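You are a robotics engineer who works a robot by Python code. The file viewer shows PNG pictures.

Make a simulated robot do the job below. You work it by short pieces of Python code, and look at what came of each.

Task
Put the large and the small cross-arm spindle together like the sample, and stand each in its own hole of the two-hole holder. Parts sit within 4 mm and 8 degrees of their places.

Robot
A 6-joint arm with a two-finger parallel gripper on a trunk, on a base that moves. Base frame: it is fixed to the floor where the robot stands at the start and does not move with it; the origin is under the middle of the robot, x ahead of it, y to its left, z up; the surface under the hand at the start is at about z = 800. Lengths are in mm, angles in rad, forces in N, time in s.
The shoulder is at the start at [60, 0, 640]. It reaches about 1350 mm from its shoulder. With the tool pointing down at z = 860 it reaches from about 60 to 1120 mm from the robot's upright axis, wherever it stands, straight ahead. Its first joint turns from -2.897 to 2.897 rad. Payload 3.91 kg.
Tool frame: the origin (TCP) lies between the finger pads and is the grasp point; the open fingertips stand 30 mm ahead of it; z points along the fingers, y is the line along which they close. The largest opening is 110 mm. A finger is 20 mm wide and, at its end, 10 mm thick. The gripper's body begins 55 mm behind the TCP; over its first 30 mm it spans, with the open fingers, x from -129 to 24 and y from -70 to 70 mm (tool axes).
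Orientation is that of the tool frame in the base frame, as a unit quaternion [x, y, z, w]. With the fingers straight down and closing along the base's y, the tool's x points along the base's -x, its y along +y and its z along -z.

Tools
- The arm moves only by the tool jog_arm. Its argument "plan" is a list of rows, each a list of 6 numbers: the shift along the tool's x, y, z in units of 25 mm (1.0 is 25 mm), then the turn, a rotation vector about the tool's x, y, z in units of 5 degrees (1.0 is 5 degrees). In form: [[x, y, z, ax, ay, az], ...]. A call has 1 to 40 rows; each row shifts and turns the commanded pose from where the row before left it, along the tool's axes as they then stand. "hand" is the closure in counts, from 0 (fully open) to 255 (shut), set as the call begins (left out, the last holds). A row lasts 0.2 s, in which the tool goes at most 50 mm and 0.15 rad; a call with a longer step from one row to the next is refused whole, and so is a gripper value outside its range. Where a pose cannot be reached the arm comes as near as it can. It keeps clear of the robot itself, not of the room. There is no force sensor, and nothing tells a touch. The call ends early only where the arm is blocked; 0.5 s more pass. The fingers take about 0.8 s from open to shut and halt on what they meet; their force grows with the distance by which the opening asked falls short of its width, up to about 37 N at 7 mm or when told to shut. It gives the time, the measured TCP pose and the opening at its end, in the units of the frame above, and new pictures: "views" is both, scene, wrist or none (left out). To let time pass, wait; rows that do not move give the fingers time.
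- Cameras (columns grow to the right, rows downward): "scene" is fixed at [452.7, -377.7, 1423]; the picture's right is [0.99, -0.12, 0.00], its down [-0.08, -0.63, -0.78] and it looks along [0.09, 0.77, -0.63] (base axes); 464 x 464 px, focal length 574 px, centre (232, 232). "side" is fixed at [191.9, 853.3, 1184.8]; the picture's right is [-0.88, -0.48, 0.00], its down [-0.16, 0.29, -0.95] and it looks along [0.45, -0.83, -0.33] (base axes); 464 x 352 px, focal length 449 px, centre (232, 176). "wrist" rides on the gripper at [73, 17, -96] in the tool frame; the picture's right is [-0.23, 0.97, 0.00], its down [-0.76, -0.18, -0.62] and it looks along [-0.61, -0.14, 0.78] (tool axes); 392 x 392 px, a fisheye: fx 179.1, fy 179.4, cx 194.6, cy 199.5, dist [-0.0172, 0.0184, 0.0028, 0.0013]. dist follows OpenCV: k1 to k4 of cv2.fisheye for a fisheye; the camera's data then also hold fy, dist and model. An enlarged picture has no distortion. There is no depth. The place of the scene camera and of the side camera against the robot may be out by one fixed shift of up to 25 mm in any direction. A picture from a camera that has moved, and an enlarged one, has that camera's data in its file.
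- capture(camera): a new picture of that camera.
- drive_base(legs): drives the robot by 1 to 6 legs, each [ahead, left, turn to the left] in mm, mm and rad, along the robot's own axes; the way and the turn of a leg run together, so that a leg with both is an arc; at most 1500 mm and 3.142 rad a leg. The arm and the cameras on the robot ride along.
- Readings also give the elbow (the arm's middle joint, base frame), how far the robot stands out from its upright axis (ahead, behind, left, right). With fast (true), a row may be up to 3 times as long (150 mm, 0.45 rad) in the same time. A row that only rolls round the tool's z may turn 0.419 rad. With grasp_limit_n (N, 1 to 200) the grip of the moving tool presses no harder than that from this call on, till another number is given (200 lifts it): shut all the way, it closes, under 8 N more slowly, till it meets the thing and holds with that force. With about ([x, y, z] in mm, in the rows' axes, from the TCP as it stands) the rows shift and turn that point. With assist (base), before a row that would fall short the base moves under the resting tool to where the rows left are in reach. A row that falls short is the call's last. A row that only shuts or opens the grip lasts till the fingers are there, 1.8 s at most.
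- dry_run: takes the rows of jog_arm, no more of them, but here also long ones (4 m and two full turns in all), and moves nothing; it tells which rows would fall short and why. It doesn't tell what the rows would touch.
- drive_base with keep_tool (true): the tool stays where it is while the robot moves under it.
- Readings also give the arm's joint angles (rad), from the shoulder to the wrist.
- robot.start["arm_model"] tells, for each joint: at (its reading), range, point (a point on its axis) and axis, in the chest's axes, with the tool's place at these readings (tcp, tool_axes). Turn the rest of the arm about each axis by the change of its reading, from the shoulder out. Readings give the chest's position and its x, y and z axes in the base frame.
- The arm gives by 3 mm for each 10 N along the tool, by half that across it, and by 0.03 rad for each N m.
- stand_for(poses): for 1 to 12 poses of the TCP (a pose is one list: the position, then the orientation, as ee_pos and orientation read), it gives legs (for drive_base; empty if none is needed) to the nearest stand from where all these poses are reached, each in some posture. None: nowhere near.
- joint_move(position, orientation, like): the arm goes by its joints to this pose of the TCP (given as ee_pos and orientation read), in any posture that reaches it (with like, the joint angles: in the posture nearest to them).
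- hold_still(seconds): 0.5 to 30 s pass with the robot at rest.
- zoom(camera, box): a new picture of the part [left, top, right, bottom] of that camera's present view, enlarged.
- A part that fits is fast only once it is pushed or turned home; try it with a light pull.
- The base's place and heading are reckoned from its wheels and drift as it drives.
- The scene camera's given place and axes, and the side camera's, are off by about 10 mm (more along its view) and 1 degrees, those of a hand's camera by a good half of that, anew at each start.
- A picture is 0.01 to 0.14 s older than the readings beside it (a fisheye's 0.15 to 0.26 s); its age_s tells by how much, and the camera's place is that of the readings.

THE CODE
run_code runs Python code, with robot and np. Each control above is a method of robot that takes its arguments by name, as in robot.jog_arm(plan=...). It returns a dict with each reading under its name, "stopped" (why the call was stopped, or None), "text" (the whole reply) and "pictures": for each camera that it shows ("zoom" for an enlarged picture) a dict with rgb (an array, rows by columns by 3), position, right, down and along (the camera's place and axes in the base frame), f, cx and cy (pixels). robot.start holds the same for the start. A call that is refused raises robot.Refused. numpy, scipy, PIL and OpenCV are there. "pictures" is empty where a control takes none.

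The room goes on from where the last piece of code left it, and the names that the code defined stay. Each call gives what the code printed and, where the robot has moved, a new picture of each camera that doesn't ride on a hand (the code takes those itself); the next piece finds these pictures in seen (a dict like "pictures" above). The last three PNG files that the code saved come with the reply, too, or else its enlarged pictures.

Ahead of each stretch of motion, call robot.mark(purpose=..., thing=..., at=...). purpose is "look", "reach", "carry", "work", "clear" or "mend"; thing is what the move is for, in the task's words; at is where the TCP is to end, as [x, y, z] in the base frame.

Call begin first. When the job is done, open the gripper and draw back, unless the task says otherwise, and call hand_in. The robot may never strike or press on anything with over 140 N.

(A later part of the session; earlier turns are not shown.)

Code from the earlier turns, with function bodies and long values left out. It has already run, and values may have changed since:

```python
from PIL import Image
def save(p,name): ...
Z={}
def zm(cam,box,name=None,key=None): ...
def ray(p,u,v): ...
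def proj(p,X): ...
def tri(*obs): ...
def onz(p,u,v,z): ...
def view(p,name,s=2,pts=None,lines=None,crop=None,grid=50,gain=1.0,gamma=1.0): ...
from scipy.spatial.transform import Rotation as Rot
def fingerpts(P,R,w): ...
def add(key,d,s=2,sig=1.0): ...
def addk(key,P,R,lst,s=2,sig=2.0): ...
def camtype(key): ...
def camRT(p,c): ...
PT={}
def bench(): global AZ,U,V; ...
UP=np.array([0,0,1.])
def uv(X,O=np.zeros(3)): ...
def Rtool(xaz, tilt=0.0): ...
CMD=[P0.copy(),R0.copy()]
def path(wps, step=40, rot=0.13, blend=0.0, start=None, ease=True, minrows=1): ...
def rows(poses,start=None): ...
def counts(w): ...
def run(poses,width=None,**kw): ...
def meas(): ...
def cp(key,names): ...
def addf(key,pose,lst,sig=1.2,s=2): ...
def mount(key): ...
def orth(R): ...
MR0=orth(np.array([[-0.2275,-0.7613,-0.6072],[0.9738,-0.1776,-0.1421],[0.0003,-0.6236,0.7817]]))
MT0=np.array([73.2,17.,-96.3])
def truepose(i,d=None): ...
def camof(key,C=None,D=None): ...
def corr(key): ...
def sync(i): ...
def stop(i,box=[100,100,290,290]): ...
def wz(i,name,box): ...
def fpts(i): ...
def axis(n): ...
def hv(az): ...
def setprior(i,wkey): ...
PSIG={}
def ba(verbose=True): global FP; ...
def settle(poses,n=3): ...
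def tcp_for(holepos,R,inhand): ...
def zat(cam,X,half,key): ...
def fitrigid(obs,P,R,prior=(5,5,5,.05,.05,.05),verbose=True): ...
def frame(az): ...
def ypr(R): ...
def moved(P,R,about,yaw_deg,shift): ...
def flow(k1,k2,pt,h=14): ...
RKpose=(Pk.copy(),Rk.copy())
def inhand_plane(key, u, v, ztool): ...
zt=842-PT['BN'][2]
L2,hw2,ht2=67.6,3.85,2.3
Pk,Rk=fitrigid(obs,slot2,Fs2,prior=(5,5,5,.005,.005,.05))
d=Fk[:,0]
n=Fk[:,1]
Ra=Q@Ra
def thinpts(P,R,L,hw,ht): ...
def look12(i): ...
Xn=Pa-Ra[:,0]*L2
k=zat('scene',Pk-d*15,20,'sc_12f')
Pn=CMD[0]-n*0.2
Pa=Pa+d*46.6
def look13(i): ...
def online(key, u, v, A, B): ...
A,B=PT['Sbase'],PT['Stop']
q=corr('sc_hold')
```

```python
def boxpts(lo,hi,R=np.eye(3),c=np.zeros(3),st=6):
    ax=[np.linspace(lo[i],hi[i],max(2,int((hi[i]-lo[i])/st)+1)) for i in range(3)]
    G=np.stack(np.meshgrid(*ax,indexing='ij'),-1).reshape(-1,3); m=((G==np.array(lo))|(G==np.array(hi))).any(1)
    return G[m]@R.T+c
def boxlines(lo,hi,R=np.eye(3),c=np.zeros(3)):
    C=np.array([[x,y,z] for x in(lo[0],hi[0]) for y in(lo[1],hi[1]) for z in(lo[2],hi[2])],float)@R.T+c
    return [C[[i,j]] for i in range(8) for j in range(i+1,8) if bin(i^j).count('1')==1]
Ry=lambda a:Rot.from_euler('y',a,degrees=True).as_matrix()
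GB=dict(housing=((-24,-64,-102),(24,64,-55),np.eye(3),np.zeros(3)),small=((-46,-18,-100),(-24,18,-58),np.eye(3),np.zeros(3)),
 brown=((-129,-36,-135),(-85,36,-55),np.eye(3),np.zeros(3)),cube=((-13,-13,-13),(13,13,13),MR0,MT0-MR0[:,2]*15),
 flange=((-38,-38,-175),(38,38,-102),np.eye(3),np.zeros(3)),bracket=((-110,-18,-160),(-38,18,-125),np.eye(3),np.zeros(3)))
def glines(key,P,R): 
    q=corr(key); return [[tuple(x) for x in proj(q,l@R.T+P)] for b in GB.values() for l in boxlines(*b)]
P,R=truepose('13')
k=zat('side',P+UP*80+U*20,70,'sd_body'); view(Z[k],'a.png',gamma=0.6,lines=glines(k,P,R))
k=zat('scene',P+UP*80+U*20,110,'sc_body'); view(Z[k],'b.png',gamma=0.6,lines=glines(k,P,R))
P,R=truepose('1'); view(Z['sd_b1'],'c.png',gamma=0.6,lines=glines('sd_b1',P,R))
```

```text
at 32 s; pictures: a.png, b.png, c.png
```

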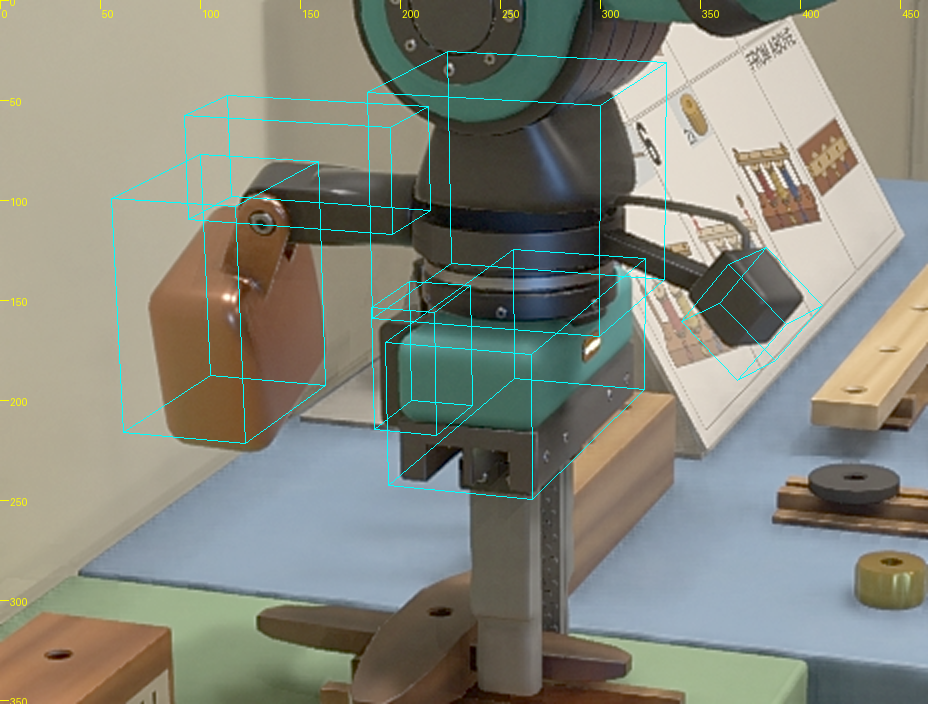

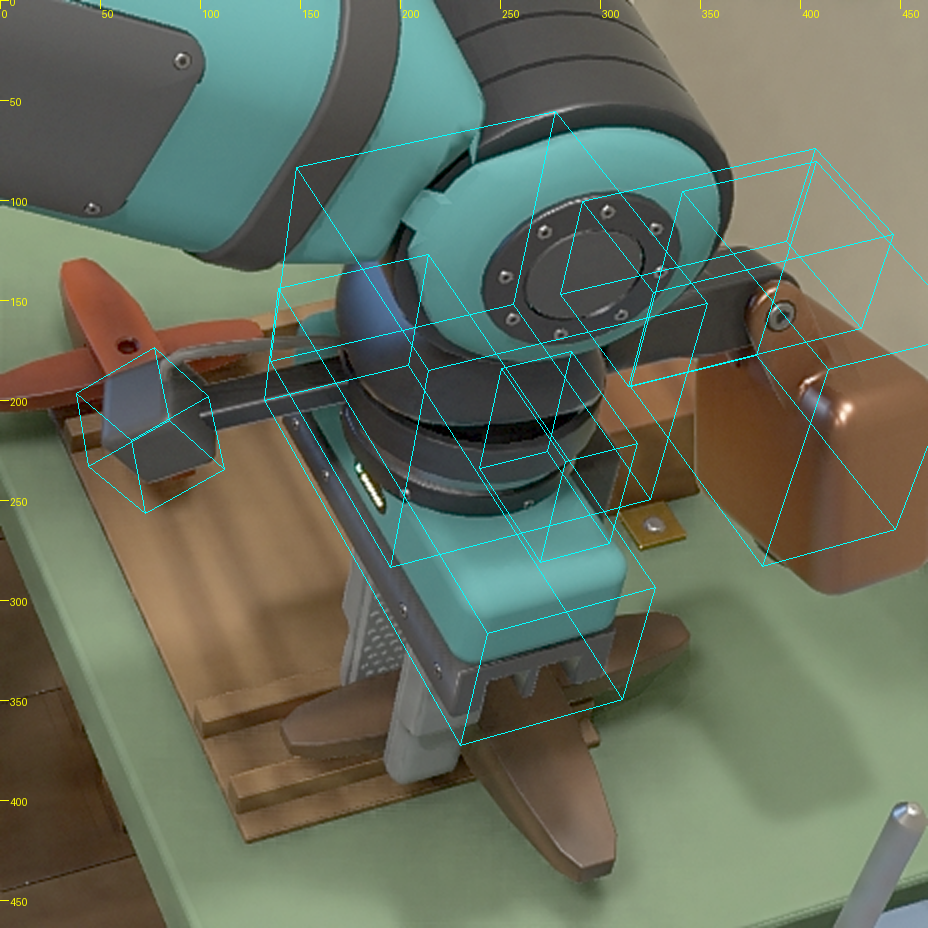

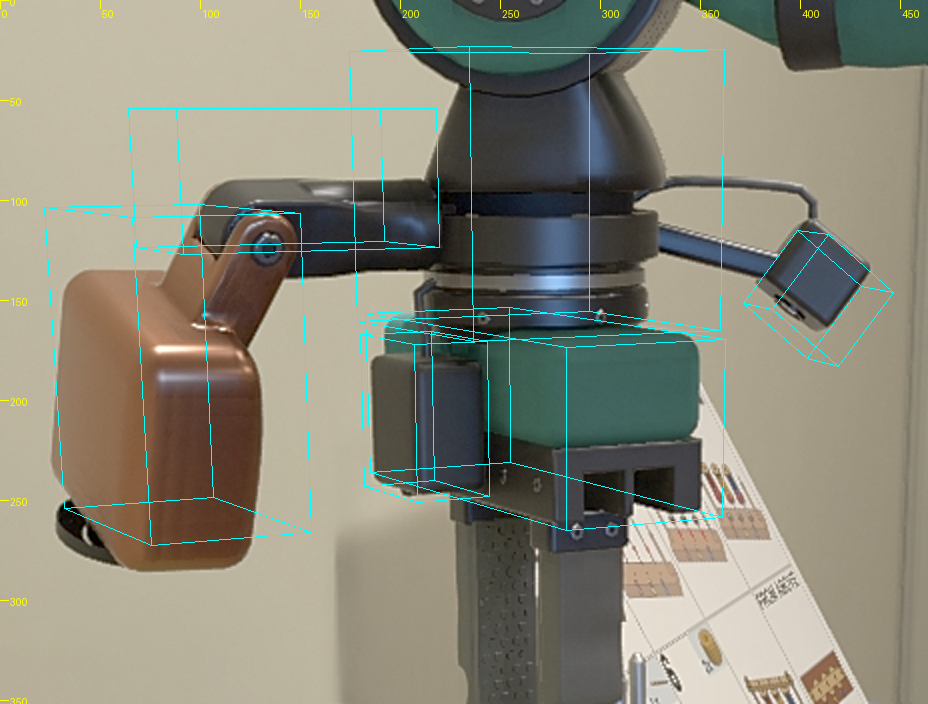

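```python
def tooltri(*obs):
    L_=[]
    for k,i,u,v in obs:
        q=corr(k); P,R=truepose(i); L_.append((dict(q,position=R.T@(q['position']-P),right=R.T@q['right'],down=R.T@q['down'],along=R.T@q['along']),u/2,v/2))
    return tri(*L_)
print('outer low',tooltri(('sd_b1','1',135,571),('sd_body','13',190,449),('sd_g2','2',350,165),('sd_g10','10',195,279)))
print('inner low',tooltri(('sd_b1','1',235,569),('sd_body','13',255,452)))
def toolplane(k,i,u,v,x):
    o,dd=ray(corr(k),u/2,v/2); P,R=truepose(i); o=R.T@(o-P); dd=R.T@dd; return o+dd*(x-o[0])/dd[0]
print('ring',[toolplane('sd_g2','2',u,v,-107) for u,v in[(87,75),(150,130),(280,162)]],'far corner',toolplane('sd_g4','4',10,70,-125))
print('cube',tooltri(('sd_b1','1',818,272),('sd_body','13',750,298),('sc_body','13',160,428),('sc_b1','1',156,455)))
```

```text
outer low (array([-121.17,    1.94,  -41.8 ]), [1.5, 2.1, 1.1, 0.3])
inner low (array([-95.04,   5.  , -41.77]), [0.1, 0.1])
ring [array([-107.  ,  -49.38,  -49.47]), array([-107.  ,  -38.18,  -40.83]), array([-107.  ,  -14.92,  -37.43])] far corner [-125.    -53.32  -65.26]
cube (array([  81.71,   17.36, -113.66]), [2.0, 1.2, 2.2, 1.0])
at 32 s; pictures: none, as the robot has not moved
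```

```python
GB['brown']=((-127,-60,-125),(-88,40,-37),np.eye(3),np.zeros(3)); GB['cube']=((-13,-13,-13),(13,13,13),MR0,np.array([81.7,17.4,-113.7]))
GB['camarm']=((30,0,-140),(85,25,-112),np.eye(3),np.zeros(3)); GB['bracket']=((-110,-18,-145),(-38,18,-115),np.eye(3),np.zeros(3)); GB['wrist']=((-62,-62,-265),(62,62,-160),np.eye(3),np.zeros(3))
GP={k:boxpts(*b) for k,b in GB.items()}
def gripper(w):
    g=dict(GP); f=[]
    for s in(1,-1):
        for z0,z1,t in((5,30,10),(-55,5,15)):
            y=sorted([s*w/2,s*(w/2+t)]); f.append(boxpts((-10,y[0],z0),(10,y[1],z1),st=3))
    g['fingers']=np.vstack(f); return g
B2W=lambda u,v,z:U*u+V*v+UP*z
def obox(u0,u1,v0,v1,z0,z1): return ('box',B2W((u0+u1)/2,(v0+v1)/2,(z0+z1)/2),frame(AZ),np.array([u1-u0,v1-v0,z1-z0])/2)
def crossobs(name,c,az,Lh,wk,hk,wn,hn):
    # az: direction of the thin arm
    return {name+'_thick':('box',c,frame(az),np.array([wk,Lh,hk])),name+'_thin':('box',c,frame(az),np.array([Lh,wn,hn]))}
OB=dict(table=obox(555,845,-190,470,700,800.6),wall=obox(848,900,-1000,1000,0,2000),holder=obox(737,785,-22,197,800,845.3),
 sampleblock=obox(747,795,322,394,800,845.3),samplecross=('cap',B2W(771,358,873),B2W(771,358,874),70),sampleshaft=('cap',B2W(771,358,860),B2W(771,358,1011),5),
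 rod=('cap',B2W(680,-231,800),B2W(680,-231,960),5),rod2=('cap',B2W(680,-271,800),B2W(680,-271,960),5),tray=obox(560,820,480,700,700,835),
 rackboard=obox(576,678,256,338,800,803.3),rackrail1=obox(576,676,263,271,800,817),rackrail2=obox(576,676,323,331,800,817),
 armboard=obox(580,700,-103,97,800,803.6),rails1=obox(581,699,54,90,800,813.8),rails2=obox(581,699,-96,-60,800,813.8),
 shaftL=('cap',PT['Lbase'],PT['Ltop'],4),shaftS=('cap',PT['Sbase'],PT['Stop'],3.5),collarL=('cap',B2W(598,350,817.3),B2W(598,351,817.3),9),collarS=('cap',B2W(654,342,817.3),B2W(654,343,817.3),9))
OB.update(crossobs('red',RKpose[0],12,51.5,12,9.5,9,4.5)); OB.update(crossobs('brown',Pk+d*0.5,10.4,67.6,14.8,11.1,11.2,5.2))
def dist(o,X):
    if o[0]=='box':
        Y=np.abs((X-o[1])@o[2])-o[3]; return (np.linalg.norm(np.maximum(Y,0),axis=1)+np.minimum(Y.max(1),0)).min()
    a=o[2]-o[1]; t=np.clip((X-o[1])@a/(a@a),0,1); return (np.linalg.norm(X-o[1]-t[:,None]*a,axis=1)-o[3]).min()
def check(poses,w,held=None,skip=(),thr=18,start=None):
    g=gripper(w)
    if held is not None: g['held']=held
    out={}; prev=start if start is not None else CMD
    for i,(P,R) in enumerate(poses):
        for f in(0.5,1):
            Pm=prev[0]+(P-prev[0])*f; Rm=prev[1]@Rot.from_rotvec(Rot.from_matrix(prev[1].T@R).as_rotvec()*f).as_matrix()
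            for k,pts in g.items():
                X=pts@Rm.T+Pm
                for n_,o in OB.items():
                    if n_ in skip: continue
                    dd=dist(o,X)
                    if dd<out.get((k,n_),(thr,))[0]: out[(k,n_)]=(dd,i)
        prev=(P,R)
    for k,v in sorted(out.items(),key=lambda t:t[1][0]): print('  ',k,round(v[0],1),'row',v[1],'of',len(poses))
def shaftgrasp(A,B,vg=297.,phi=40,dtip=6.5):
    a=(B-A)/np.linalg.norm(B-A); s=(vg-A@V)/(a@V); G=A+a*s
    R=Rtool(np.degrees(np.arctan2(a[1],a[0])),-phi); return G-R[:,2]*(30-dtip),R,s
gL,RL,sL=shaftgrasp(PT['Lbase'],PT['Ltop']); print(gL,sL)
a=CMD[0].copy(); a[2]=905
pre=gL-RL[:,2]*35+UP*35
ps=path([(a,CMD[1]),(pre,RL),(gL-RL[:,2]*16,RL),(gL,RL)],step=36,rot=0.14,blend=14)
check(ps,36); print(len(ps),robot.dry_run(plan=rows(ps))['text'])
for P,R in ps: print(uv(P))
```

```text
[537.96 384.51 835.47] 105.35075542631526
   ('fingers', 'rackboard') 2.8 row 17 of 18
   ('fingers', 'table') 5.5 row 17 of 18
   ('fingers', 'brown_thick') 5.7 row 0 of 18
   ('fingers', 'brown_thin') 6.3 row 0 of 18
   ('fingers', 'rails2') 9.4 row 0 of 18
   ('fingers', 'rackrail1') 10.2 row 17 of 18
   ('fingers', 'shaftL') 14.0 row 17 of 18
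   ('fingers', 'rackrail2') 14.2 row 17 of 18
18 every row is in reach
[636.24 -86.54 858.94]
[636.24 -86.54 881.64]
[634.74 -72.91 904.7 ]
[631.75 -45.67 904.09]
[628.75 -18.43 903.48]
[625.76   8.81 902.87]
[622.76  36.05 902.26]
[619.77  63.29 901.66]
[616.77  90.53 901.05]
[613.78 117.77 900.44]
[610.78 145.01 899.83]
[607.79 172.25 899.23]
[604.79 199.49 898.62]
[601.8  226.73 898.01]
[598.8  254.3  896.08]
[598.19 267.18 865.7 ]
[598.17 275.15 844.57]
[598.15 281.89 835.47]
at 32 s; pictures: scene, side
```

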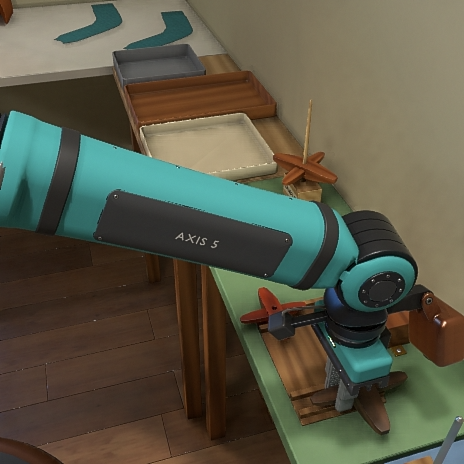

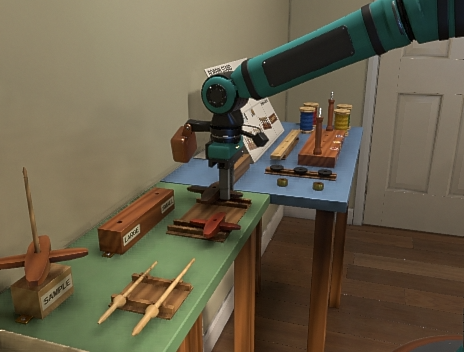

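```python
BKpose=(Pk+d*0.5,Rk.copy())
imp=BKpose[0]+UP*4.7-CMD[1]@np.array([-31,-0.55,18.8]); print('implied-CMD',imp-CMD[0]); CMD[0]=imp
robot.mark(purpose='clear',thing='thin arm of the large spindle',at=[float(x) for x in CMD[0]+UP*50])
run([tuple(CMD)],width=36)
robot.mark(purpose='reach',thing='large shaft',at=[float(x) for x in gL])
a=CMD[0].copy(); a[2]=905
ps=path([(a,CMD[1]),(pre,RL),(gL-RL[:,2]*12+UP*6,RL)],step=36,rot=0.14,blend=14)
r=run(settle(ps))
stop('14')
G=gL+RL[:,2]*23.5
k=wz('14','sh',[130,95,260,245]); view(Z[k],'a.png',gamma=0.7,pts=cp(k,['Ltop','Stop','SR_mf','SR_pf','Lbase']))
k=zat('scene',G,39,'sc_g14'); view(Z[k],'b.png',gamma=0.6,pts=proj(corr(k),fpts('14')))
k=zat('side',G,52,'sd_g14'); view(Z[k],'c.png',gamma=0.6,pts=proj(corr(k),fpts('14')))
```

```text
implied-CMD [-0.13 -0.18  0.51]
rows 1 stopped None t 32.3 P [641.3  28.8 847.1] dP [-0.02  0.12 -1.01] dR mrad [0.34 0.21 2.48] w 35.3 q [-0.051, 0.024, 0.0, 1.96, -0.002, 1.159, -0.14]
rows 20 stopped None t 36.4 P [540.6 377.  848.4] dP [ 1.24  0.07 -2.26] dR mrad [-3.07  0.64 -3.04] w 35.3 q [-0.457, 0.019, 0.0, 2.056, 0.81, 1.018, -1.721]
ee [540.6 377.  848.4] cam [540.11 376.21 848.66] cmd [539.36 376.93 850.66] e [-0.55  1.08  2.54]
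at 36 s; pictures: scene, side, a.png, b.png, c.png
```

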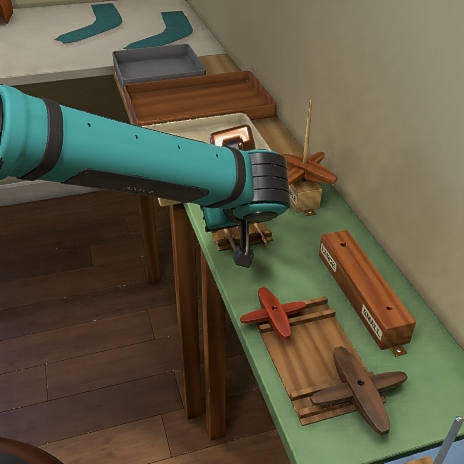

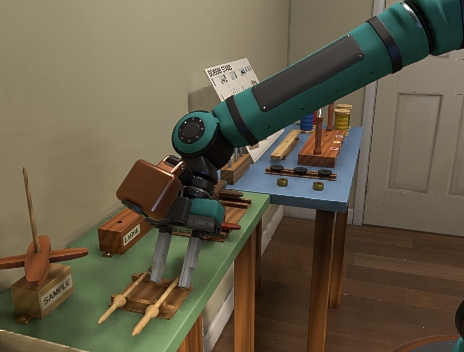

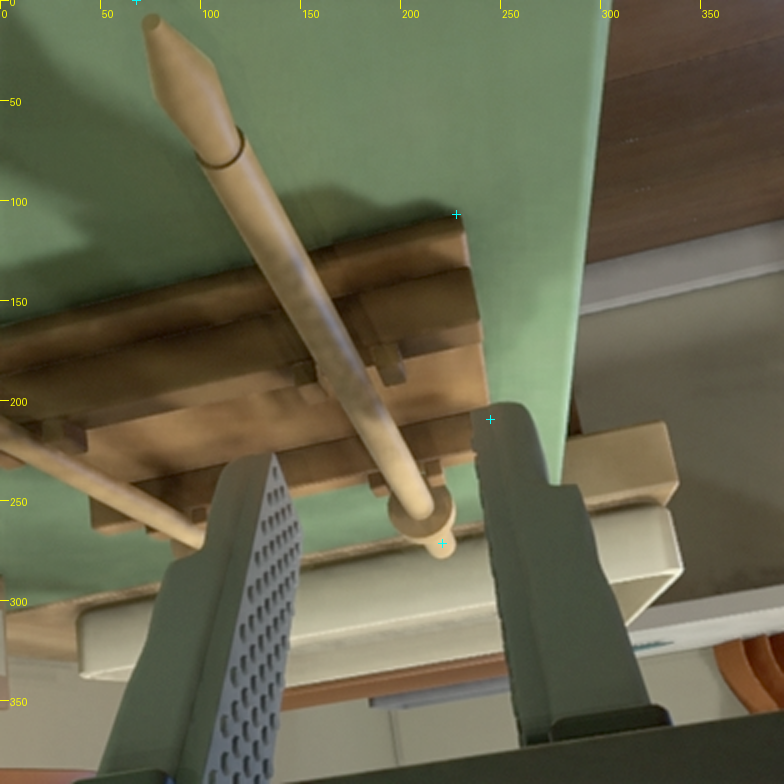

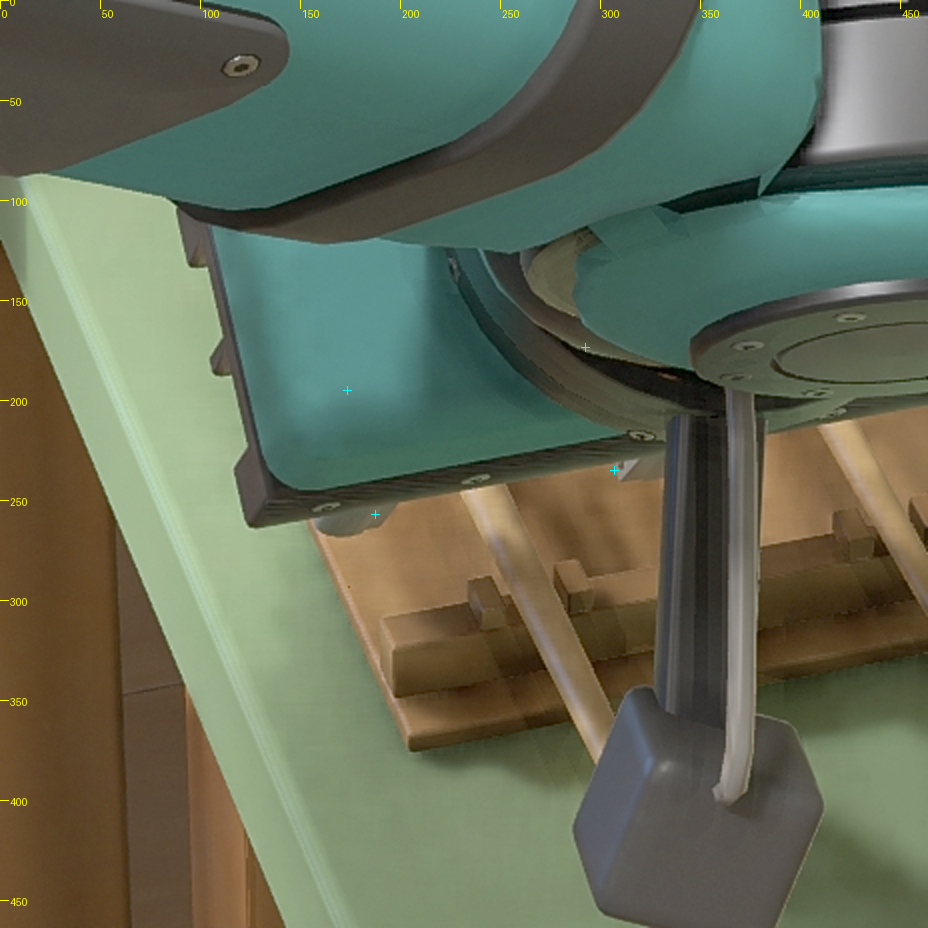

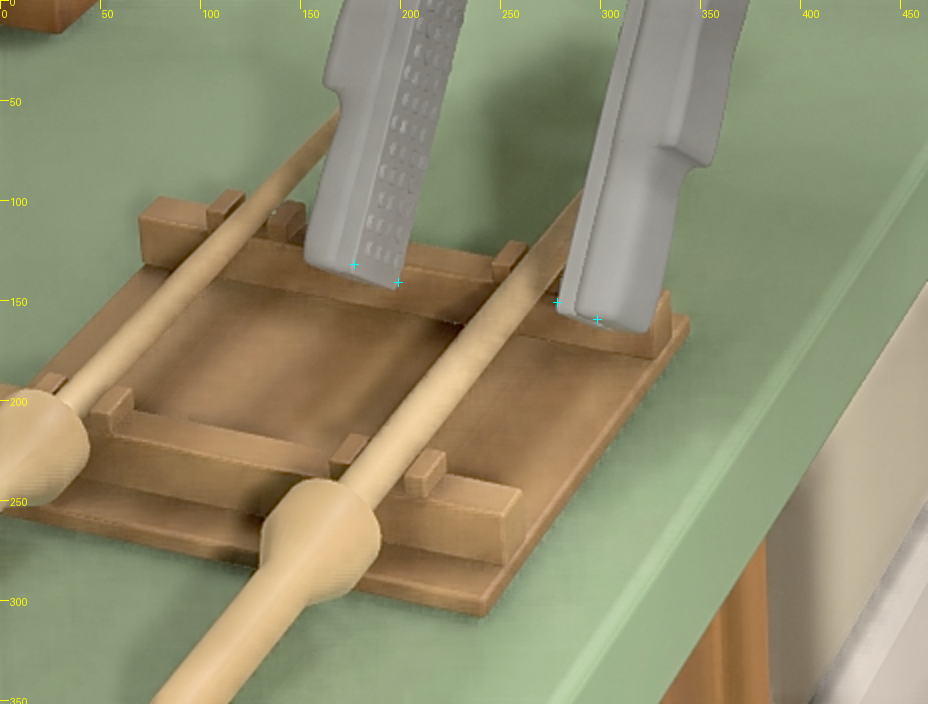

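```python
add('w14_sh',dict(Ltop=(152,22),SR_mf=(464,222),Lcol=(421,511)),sig=1.0); add('sc_shaft',dict(Lcol=(239,287)),sig=0.8)
addf('w14_sh','14',[((1,-1),(275,453)),((1,1),(472,408))],1.0)
addf('sd_g14','14',[((-1,-1),(355,274)),((1,-1),(397,291)),((-1,1),(557,311))],1.0)
addf('sc_g14','14',[((1,1),(383,524)),((1,-1),(621,481))],1.5)
addf('sc_g10','10',[((1,1),(326,592)),((1,-1),(638,519)),((-1,-1),(573,405))],1.0)
addf('w10_bn','10',[((1,-1),(241,305)),((1,1),(564,234))],1.0)
add('w10_bn',dict(BN2=(469,561),BN2_mf=(369,82),BN2_mb=(299,95)),sig=0.9); add('sc_bn',dict(BN2=(468,470),BN2_mf=(627,807),BN2_mb=(674,797)),sig=0.7); add('sd_bn',dict(BN2=(463,359)),sig=0.6)
PSIG['14']=np.array([1.2,1.2,1.2,.003,.003,.003])
old={n_:PT[n_].copy() for n_ in PT}
sd=ba()
P,R=truepose('14'); print('pose14',P-CMD[0],1e3*Rot.from_matrix(R@CMD[1].T).as_rotvec())
for n_ in ['Lbase','Ltop','Lcol','Sbase','Stop','holeL','holeS','RK','BK','SR_mf']: print(n_,uv(PT[n_]),PT[n_]-old.get(n_,PT[n_]))
```

```text
rms 0.6163140132934596 0.7631134294481898 FP [ 0.78  9.59 29.98] AZ 10.307859588064673
scene [ -1.7   -2.88 -31.84  12.33   4.24  -5.91] sd [1.55 1.15 1.33 1.21 1.9  1.35]
side [  7.31  -8.6  -14.31  -2.7    1.77   0.32] sd [1.24 0.94 1.45 0.96 1.39 1.88]
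wrist [ 1.64 -3.97 -6.85 -5.51 -1.91  2.43] sd [0.26 0.37 0.4  2.01 1.6  1.34]
pose 0 [ 0.33  0.37  0.24 -1.69  0.29  1.15]
pose 1 [ 0.15  0.08 -0.12 -0.8  -0.83 -1.04]
pose 2 [-0.23  0.27 -0.03 -0.05 -0.17  0.58]
pose 4 [ 0.17 -0.52  0.38  0.68  0.07 -0.5 ]
pose 2w [-0.27 -0.28 -0.86 -0.64  1.17  0.72]
pose 10 [-0.45  0.16  0.17  0.5  -0.14 -0.18]
pose 14 [ 0.7  -0.18 -1.66 -0.56  0.22  2.24]
  big ('sc_hold', 'H_Sf', 302.0, 356.5) [ 0.29 -1.32]
  big ('w2_bk', 'H_Sf', 148.5, 353.0) [-0.27 -1.72]
  big ('w4_rn', 'AR_mf', 370.0, 81.0) [0.09 1.99]
  big ('sc_arms2', 'AR_mf', 34.0, 394.5) [0.54 2.55]
  big ('w1_f', '1', -1, -1) [0.21 3.08]
  big ('sc_g4', '4', 1, -1) [-3.62  0.65]
pose14 [ 1.1  -0.31 -2.51] [-2.24  0.8   1.36]
Lbase [597.85 402.51 817.9 ] [0.09 0.03 0.23]
Ltop [598.32 197.93 817.51] [0.   0.06 0.23]
Lcol [597.39 344.39 819.46] [0. 0. 0.]
Sbase [653.89 394.64 817.52] [0.09 0.01 0.23]
Stop [654.14 224.74 817.22] [ 0.06 -0.01  0.19]
holeL [761.12 162.61 845.51] [ 0.05 -0.05  0.19]
holeS [761.18  12.48 845.52] [ 0.01 -0.07  0.18]
RK [601.15  72.56 832.94] [ 0.03 -0.02  0.16]
BK [666.38 -87.   836.09] [ 0.   -0.06  0.15]
SR_mf [576.55 255.41 802.78] [ 0.04 -0.08  0.03]
at 36 s; pictures: none, as the robot has not moved
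```

```python
sync('14')
gL,RL,sL=shaftgrasp(PT['Lbase'],PT['Ltop'])
r=run(settle(path([(gL,RL)],step=10),1),width=24)
r=run(settle([tuple(CMD)],2),width=0)
stop('15')
k=wz('15','sh',[110,70,260,245]); view(Z[k],'a.png',gamma=0.7,pts=cp(k,['Ltop','Stop','SR_mf','SR_pf','Lbase']))
k=zat('side',PT['Lbase']-V*55,62,'sd_g15'); view(Z[k],'b.png',gamma=0.6,pts=list(proj(corr(k),fpts('15')))+cp(k,['Lbase']))
```

```text
rows 5 stopped None t 37.6 P [538.9 385.6 835.1] dP [ 0.87  1.23 -0.6 ] dR mrad [-1.35  1.64 -0.74] w 24.5 q [-0.471, 0.031, 0.0, 2.066, 0.82, 0.995, -1.73]
rows 3 stopped None t 38.5 P [540.3 385.3 835.9] dP [2.27 0.93 0.2 ] dR mrad [-5.96  3.04 -1.57] w 5.0 q [-0.473, 0.033, 0.0, 2.065, 0.819, 0.995, -1.726]
ee [540.3 385.3 835.9] cam [539.21 385.54 837.1 ] cmd [538.03 384.37 835.7 ] e [ 0.17 -0.75  2.16]
at 39 s; pictures: scene, side, a.png, b.png
```

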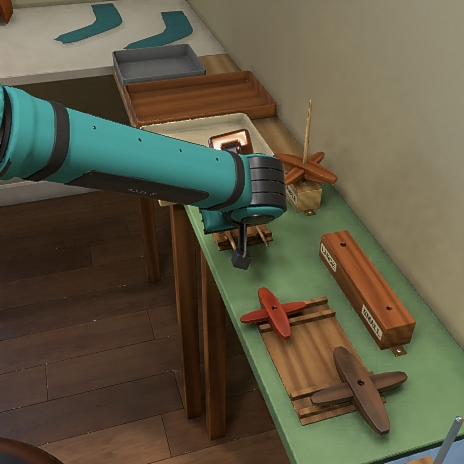

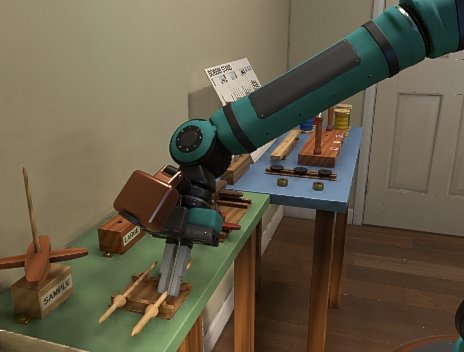

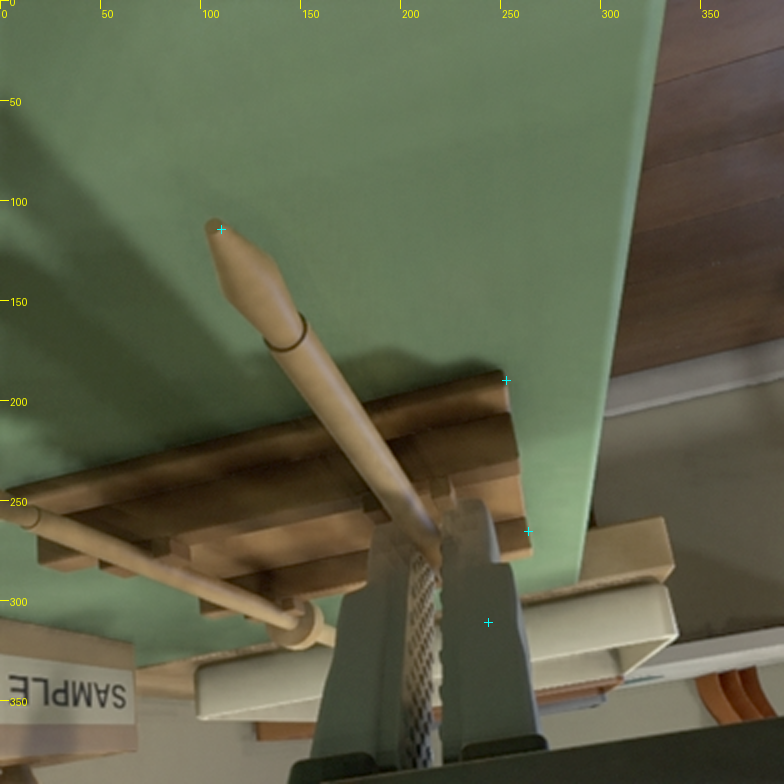

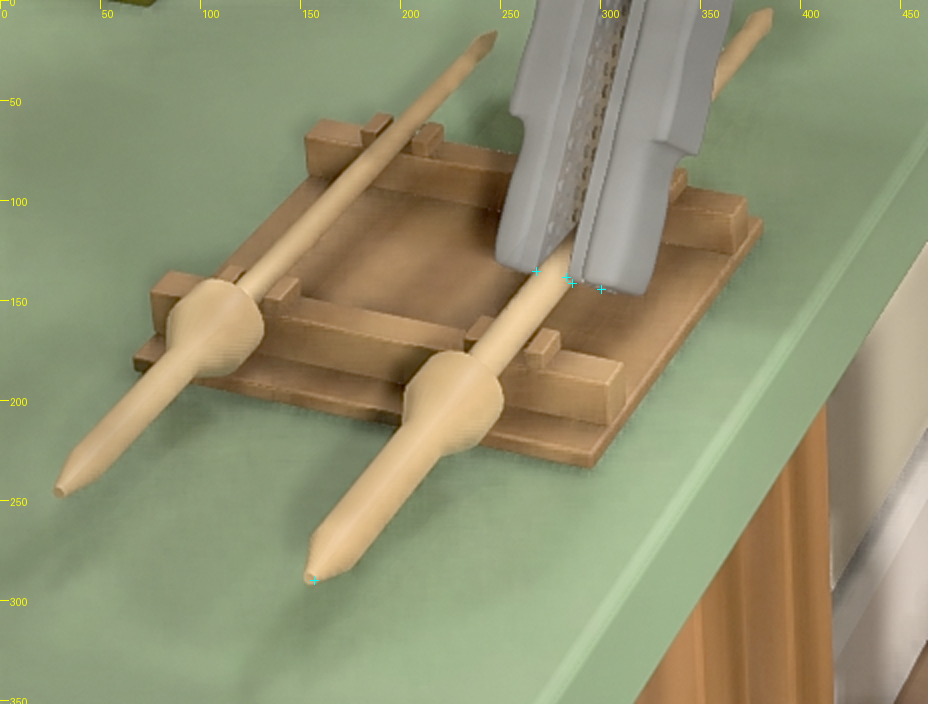

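```python
def shaftpts(A,B):
    a=(B-A)/np.linalg.norm(B-A); Ls=np.linalg.norm(B-A); e1=np.cross(a,[0,1,0]); e1/=np.linalg.norm(e1); e2=np.cross(a,e1); out=[]
    for s in np.arange(0,Ls,4):
        rr=9 if 44<s<58 else 4.4 if s>6 else 1.5
        out+=[A+a*s+rr*(e1*np.cos(t)+e2*np.sin(t)) for t in np.arange(0,6.28,1.05)]
    return np.array(out)
P,R=CMD
hA=R.T@(PT['Lbase']-P); hB=R.T@(PT['Ltop']-P); hA[1]=hB[1]=0; print(hA,hB)
def standpose(hA,hB,hole,zbase,xaz):
    a=(hB-hA)/np.linalg.norm(hB-hA); R=Rtool(xaz,50); w=np.cross(R@a,UP); R=Rot.from_rotvec(w/np.linalg.norm(w)*np.arcsin(np.linalg.norm(w))).as_matrix()@R
    X=hole.copy(); X[2]=zbase; return X-R@hA,R
Pst,Rst=standpose(hA,hB,PT['holeL'],PT['holeL'][2]+10,345)
ps=path([(CMD[0]+UP*45,CMD[1]),(Pst+UP*25,Rst),(Pst,Rst)],step=34,rot=0.13,blend=14)
held=shaftpts(hA,hB)
check(ps,5,held,skip=('shaftL','collarL'),thr=30)
Pend,_=standpose(hA,hB,PT['holeL'],807,345)
print('at the end'); check([(Pend,Rst)],24,None,skip=('shaftL','collarL'),thr=40,start=(Pst,Rst))
print(len(ps),robot.dry_run(plan=rows(ps+[(Pend,Rst)]))['text'])
for P,R in ps: print(uv(P),uv(P+R@hA),uv(P+R@hB))
```

```text
[-80.96   0.    91.17] [ 76.01   0.   -40.04]
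   ('held', 'rackrail1') 1.9 row 0 of 18
   ('held', 'rackrail2') 2.0 row 0 of 18
   ('fingers', 'rackboard') 8.6 row 0 of 18
   ('held', 'holder') 10.2 row 17 of 18
   ('fingers', 'table') 11.3 row 0 of 18
   ('held', 'table') 13.8 row 0 of 18
   ('fingers', 'rackrail1') 13.9 row 0 of 18
   ('held', 'rackboard') 13.9 row 0 of 18
   ('fingers', 'rackrail2') 16.3 row 0 of 18
   ('held', 'shaftS') 24.1 row 9 of 18
   ('held', 'collarS') 28.0 row 7 of 18
at the end
   ('brown', 'shaftS') 33.3 row 0 of 1
   ('brown', 'rackrail1') 36.9 row 0 of 1
18 every row is in reach
[598.13 281.89 847.01] [597.85 402.51 829.21] [598.32 197.93 828.82]
[598.18 281.85 869.64] [597.87 402.46 851.77] [598.41 197.88 851.5 ]
[606.81 275.29 887.82] [601.51 393.89 860.05] [612.14 190.27 876.72]
[617.03 267.51 896.22] [606.68 382.38 856.66] [627.99 182.34 893.85]
[627.26 259.73 904.61] [612.83 369.44 853.42] [643.26 175.59 911.27]
[637.49 251.95 913.01] [620.04 355.19 850.53] [657.88 170.01 928.83]
[647.72 244.17 921.4 ] [628.36 339.71 848.17] [671.76 165.56 946.36]
[657.95 236.39 929.8 ] [637.83 323.15 846.52] [684.85 162.19 963.72]
[668.17 228.61 938.19] [648.45 305.64 845.76] [697.1  159.82 980.76]
[678.4  220.83 946.59] [660.22 287.36 846.04] [708.47 158.36 997.32]
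[688.63 213.05 954.98] [673.12 268.48 847.5 ] [ 718.95  157.7  1013.27]
[698.86 205.27 963.38] [687.09 249.18 850.24] [ 728.53  157.73 1028.49]
[709.09 197.49 971.77] [702.08 229.67 854.38] [ 737.22  158.31 1042.86]
[719.32 189.71 980.17] [718.   210.13 859.97] [ 745.05  159.31 1056.28]
[729.54 181.93 988.56] [734.77 190.77 867.07] [ 752.06  160.56 1068.67]
[739.77 174.15 996.96] [752.26 171.78 875.69] [ 758.3   161.94 1079.95]
[744.82 170.31 987.41] [761.11 162.61 866.83] [ 761.12  162.61 1071.41]
[744.82 170.31 976.1 ] [761.12 162.61 855.51] [ 761.12  162.61 1060.09]
at 39 s; pictures: scene, side
```

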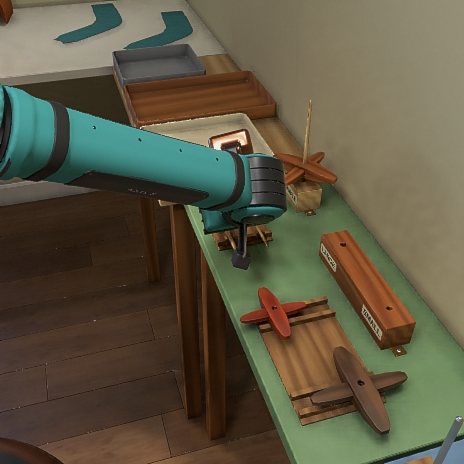

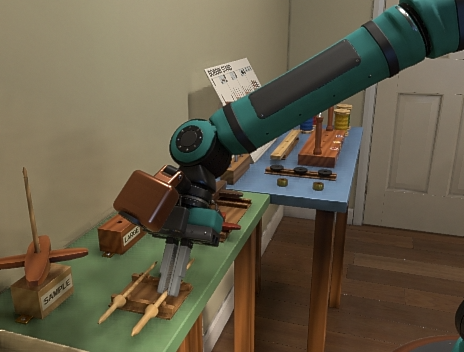

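```python
robot.mark(purpose='carry',thing='large shaft',at=[float(x) for x in Pend])
r=run(settle(ps))
stop('16')
def shaftlook(i,hole,hA,hB):
    A=CMD[0]+CMD[1]@hA; B=CMD[0]+CMD[1]@hB
    k=zat('scene',hole+UP*30,39,'sc_%sb'%i); view(Z[k],'a.png',gamma=0.6,pts=proj(corr(k),[A,hole]))
    k=zat('side',hole+UP*30,39,'sd_%sb'%i); view(Z[k],'b.png',gamma=0.6,pts=proj(corr(k),[A,hole]))
    k=zat('scene',B,30,'sc_%st'%i); k2=zat('side',B,30,'sd_%st'%i)
    view(Z[k],'t1.png',gamma=0.6,s=1,pts=proj(corr(k),[B])); view(Z[k2],'t2.png',gamma=0.6,s=1,pts=proj(corr(k2),[B]))
    im=Image.new('RGB',(928,464)); im.paste(Image.open('t1.png'),(0,0)); im.paste(Image.open('t2.png'),(464,0)); im.save('c.png')
shaftlook('16',PT['holeL'],hA,hB)
```

```text
rows 21 stopped None t 42.8 P [702.7 301.  976.4] dP [0.38 0.16 0.3 ] dR mrad [-5.74 -4.16 -1.89] w 5.0 q [-0.613, 0.023, 0.0, 1.857, -0.916, 0.845, -1.778]
ee [702.7 301.  976.4] cam [701.89 301.18 975.88] cmd [702.32 300.84 976.1 ] e [ 1.39 -0.48  0.04]
at 43 s; pictures: scene, side, t1.png, t2.png, c.png
```

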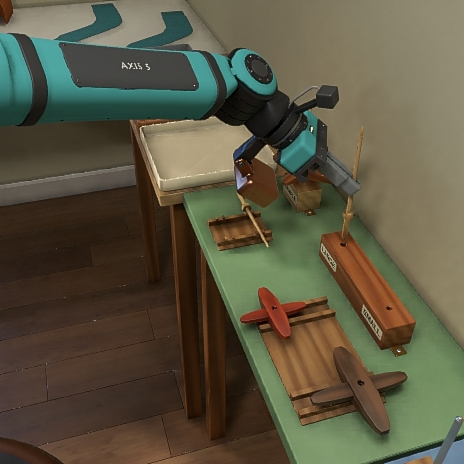

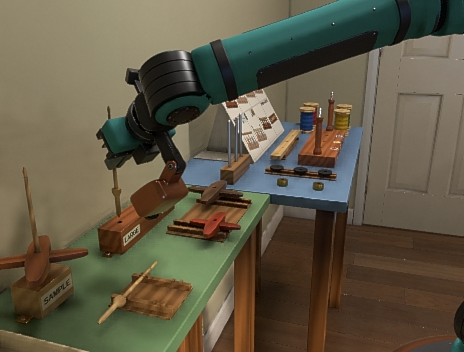

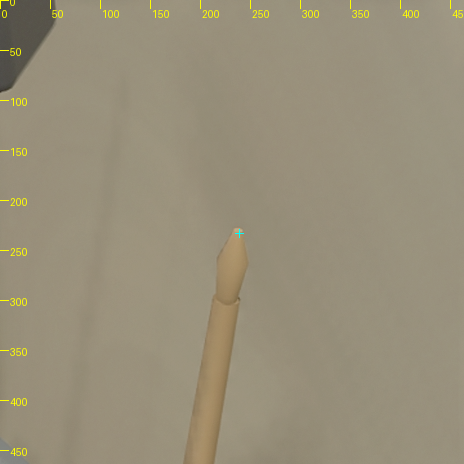

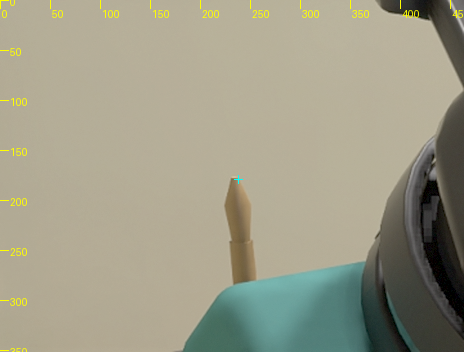

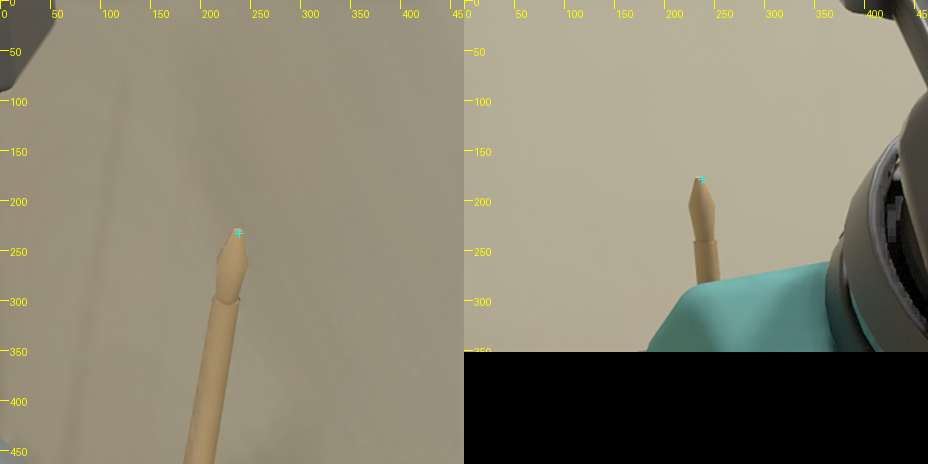

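```python
A=CMD[0]+CMD[1]@hA
k='sc_16b'; view(Z[k],'a.png',gamma=0.6,pts=proj(corr(k),[A,PT['holeL']]))
k='sd_16b'; view(Z[k],'b.png',gamma=0.6,pts=proj(corr(k),[A,PT['holeL']]))
```

```text
at 43 s; pictures: a.png, b.png
```

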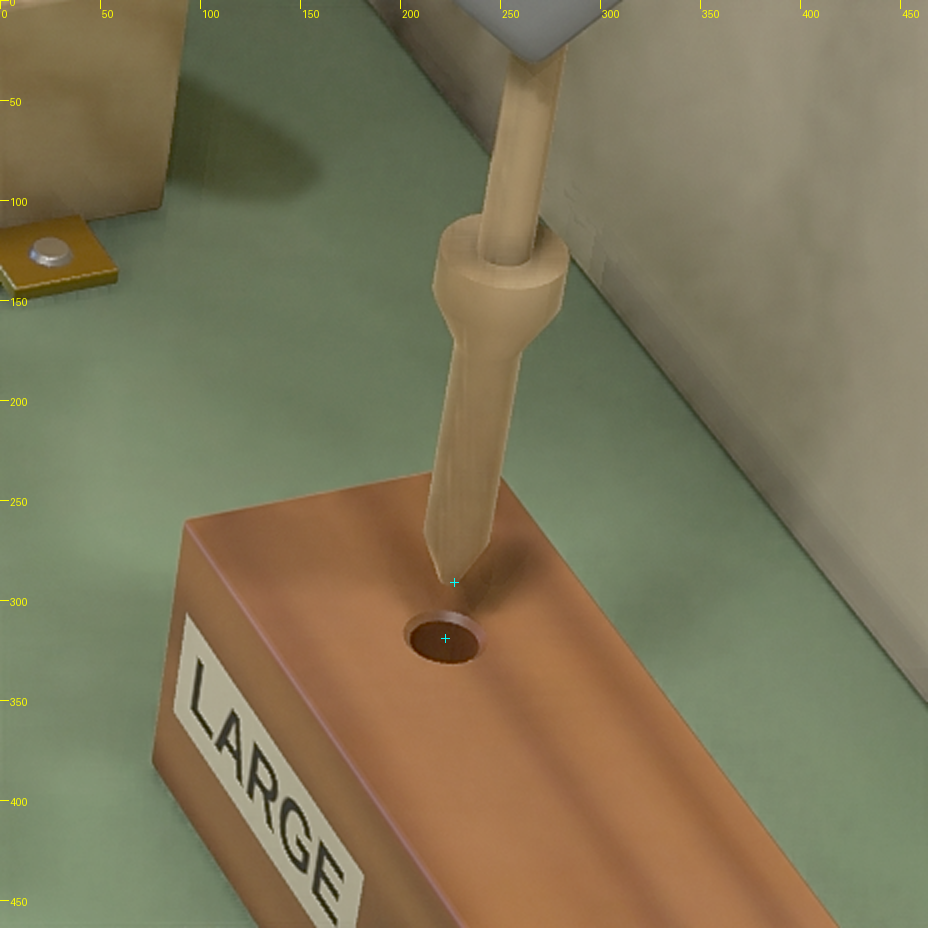

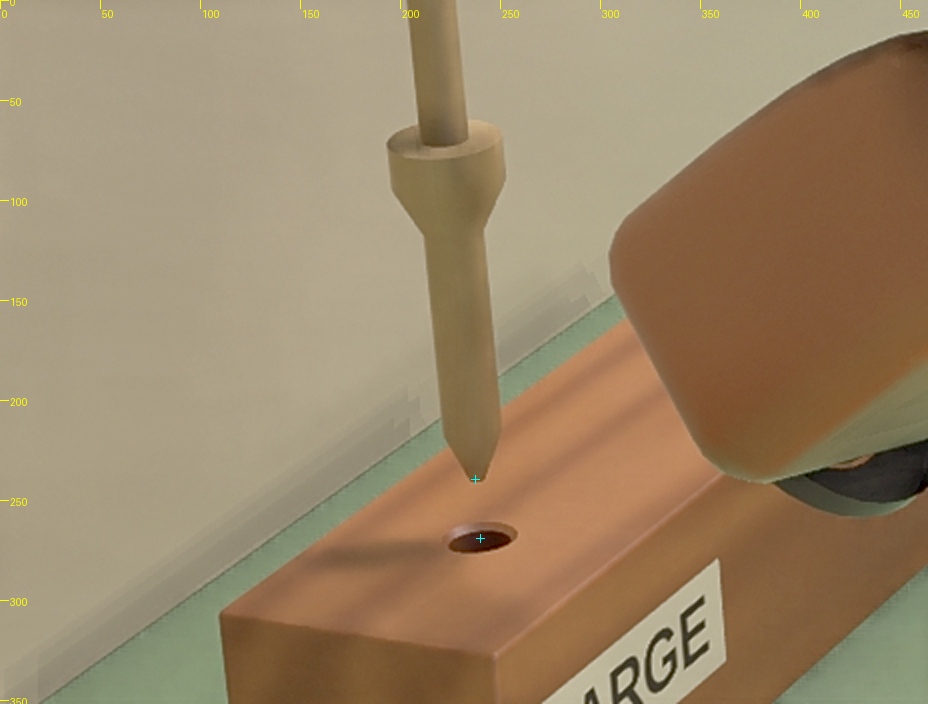

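```python
def tri2(k1,p1,k2,p2,s=2): 
    X,e=tri((corr(k1),p1[0]/s,p1[1]/s),(corr(k2),p2[0]/s,p2[1]/s)); print('  ',X,e); return X
At=tri2('sc_16b',(451,579),'sd_16b',(477,480)); Ct=tri2('sc_16b',(504,250),'sd_16b',(445,140)); Ht=tri2('sc_16b',(445,637),'sd_16b',(480,538)); Bt=tri2('sc_16t',(238,231),'sd_16t',(234,178),1)
print('tip-hole',At-Ht,'collar-hole',Ct-Ht,'top-hole',Bt-Ht)
```

```text
[719.21 296.47 855.77] [0.1, 0.1]
   [719.15 296.68 911.66] [0.0, 0.0]
   [719.73 296.28 845.69] [0.0, 0.0]
   [ 719.9   297.22 1060.33] [0.2, 0.2]
tip-hole [-0.52  0.19 10.08] collar-hole [-0.58  0.4  65.97] top-hole [  0.17   0.94 214.65]
at 43 s; pictures: none, as the robot has not moved
```

```python
Pn=CMD[0]+np.array([0.5,-0.25,0])
r=run(settle(path([(Pn-UP*7,CMD[1]),(Pn-UP*48.3,CMD[1])],step=8),2))
stop('17')
def pair(k1,k2,name,p1=None,p2=None):
    view(Z[k1],'/tmp/t1.png',gamma=0.6,s=1,pts=p1); view(Z[k2],'/tmp/t2.png',gamma=0.6,s=1,pts=p2)
    im=Image.new('RGB',(928,464)); im.paste(Image.open('/tmp/t1.png'),(0,0)); im.paste(Image.open('/tmp/t2.png'),(464,0)); im.save(name)
B=Bt+np.array([0.5,-0.25,-48.3]); C=Ct+np.array([0.5,-0.25,-48.3])
k=zat('scene',B,30,'sc_17t'); k2=zat('side',B,30,'sd_17t'); pair(k,k2,'c.png',proj(corr(k),[B]),proj(corr(k2),[B]))
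k=zat('scene',Ht+UP*15,30,'sc_17b'); view(Z[k],'a.png',gamma=0.6,pts=proj(corr(k),[C]))
k=zat('side',Ht+UP*15,30,'sd_17b'); view(Z[k],'b.png',gamma=0.6,pts=proj(corr(k),[C]))
```

```text
rows 11 stopped None t 45.2 P [702.2 301.2 926.9] dP [-0.62  0.61 -0.9 ] dR mrad [-4.66 -2.47 -3.79] w 5.0 q [-0.611, 0.045, 0.0, 1.922, -0.981, 0.794, -1.682]
ee [702.2 301.2 926.9] cam [703.7  301.23 927.52] cmd [702.82 300.59 927.8 ] e [-0.67 -0.52  0.97]
at 45 s; pictures: scene, side, c.png, a.png, b.png
```

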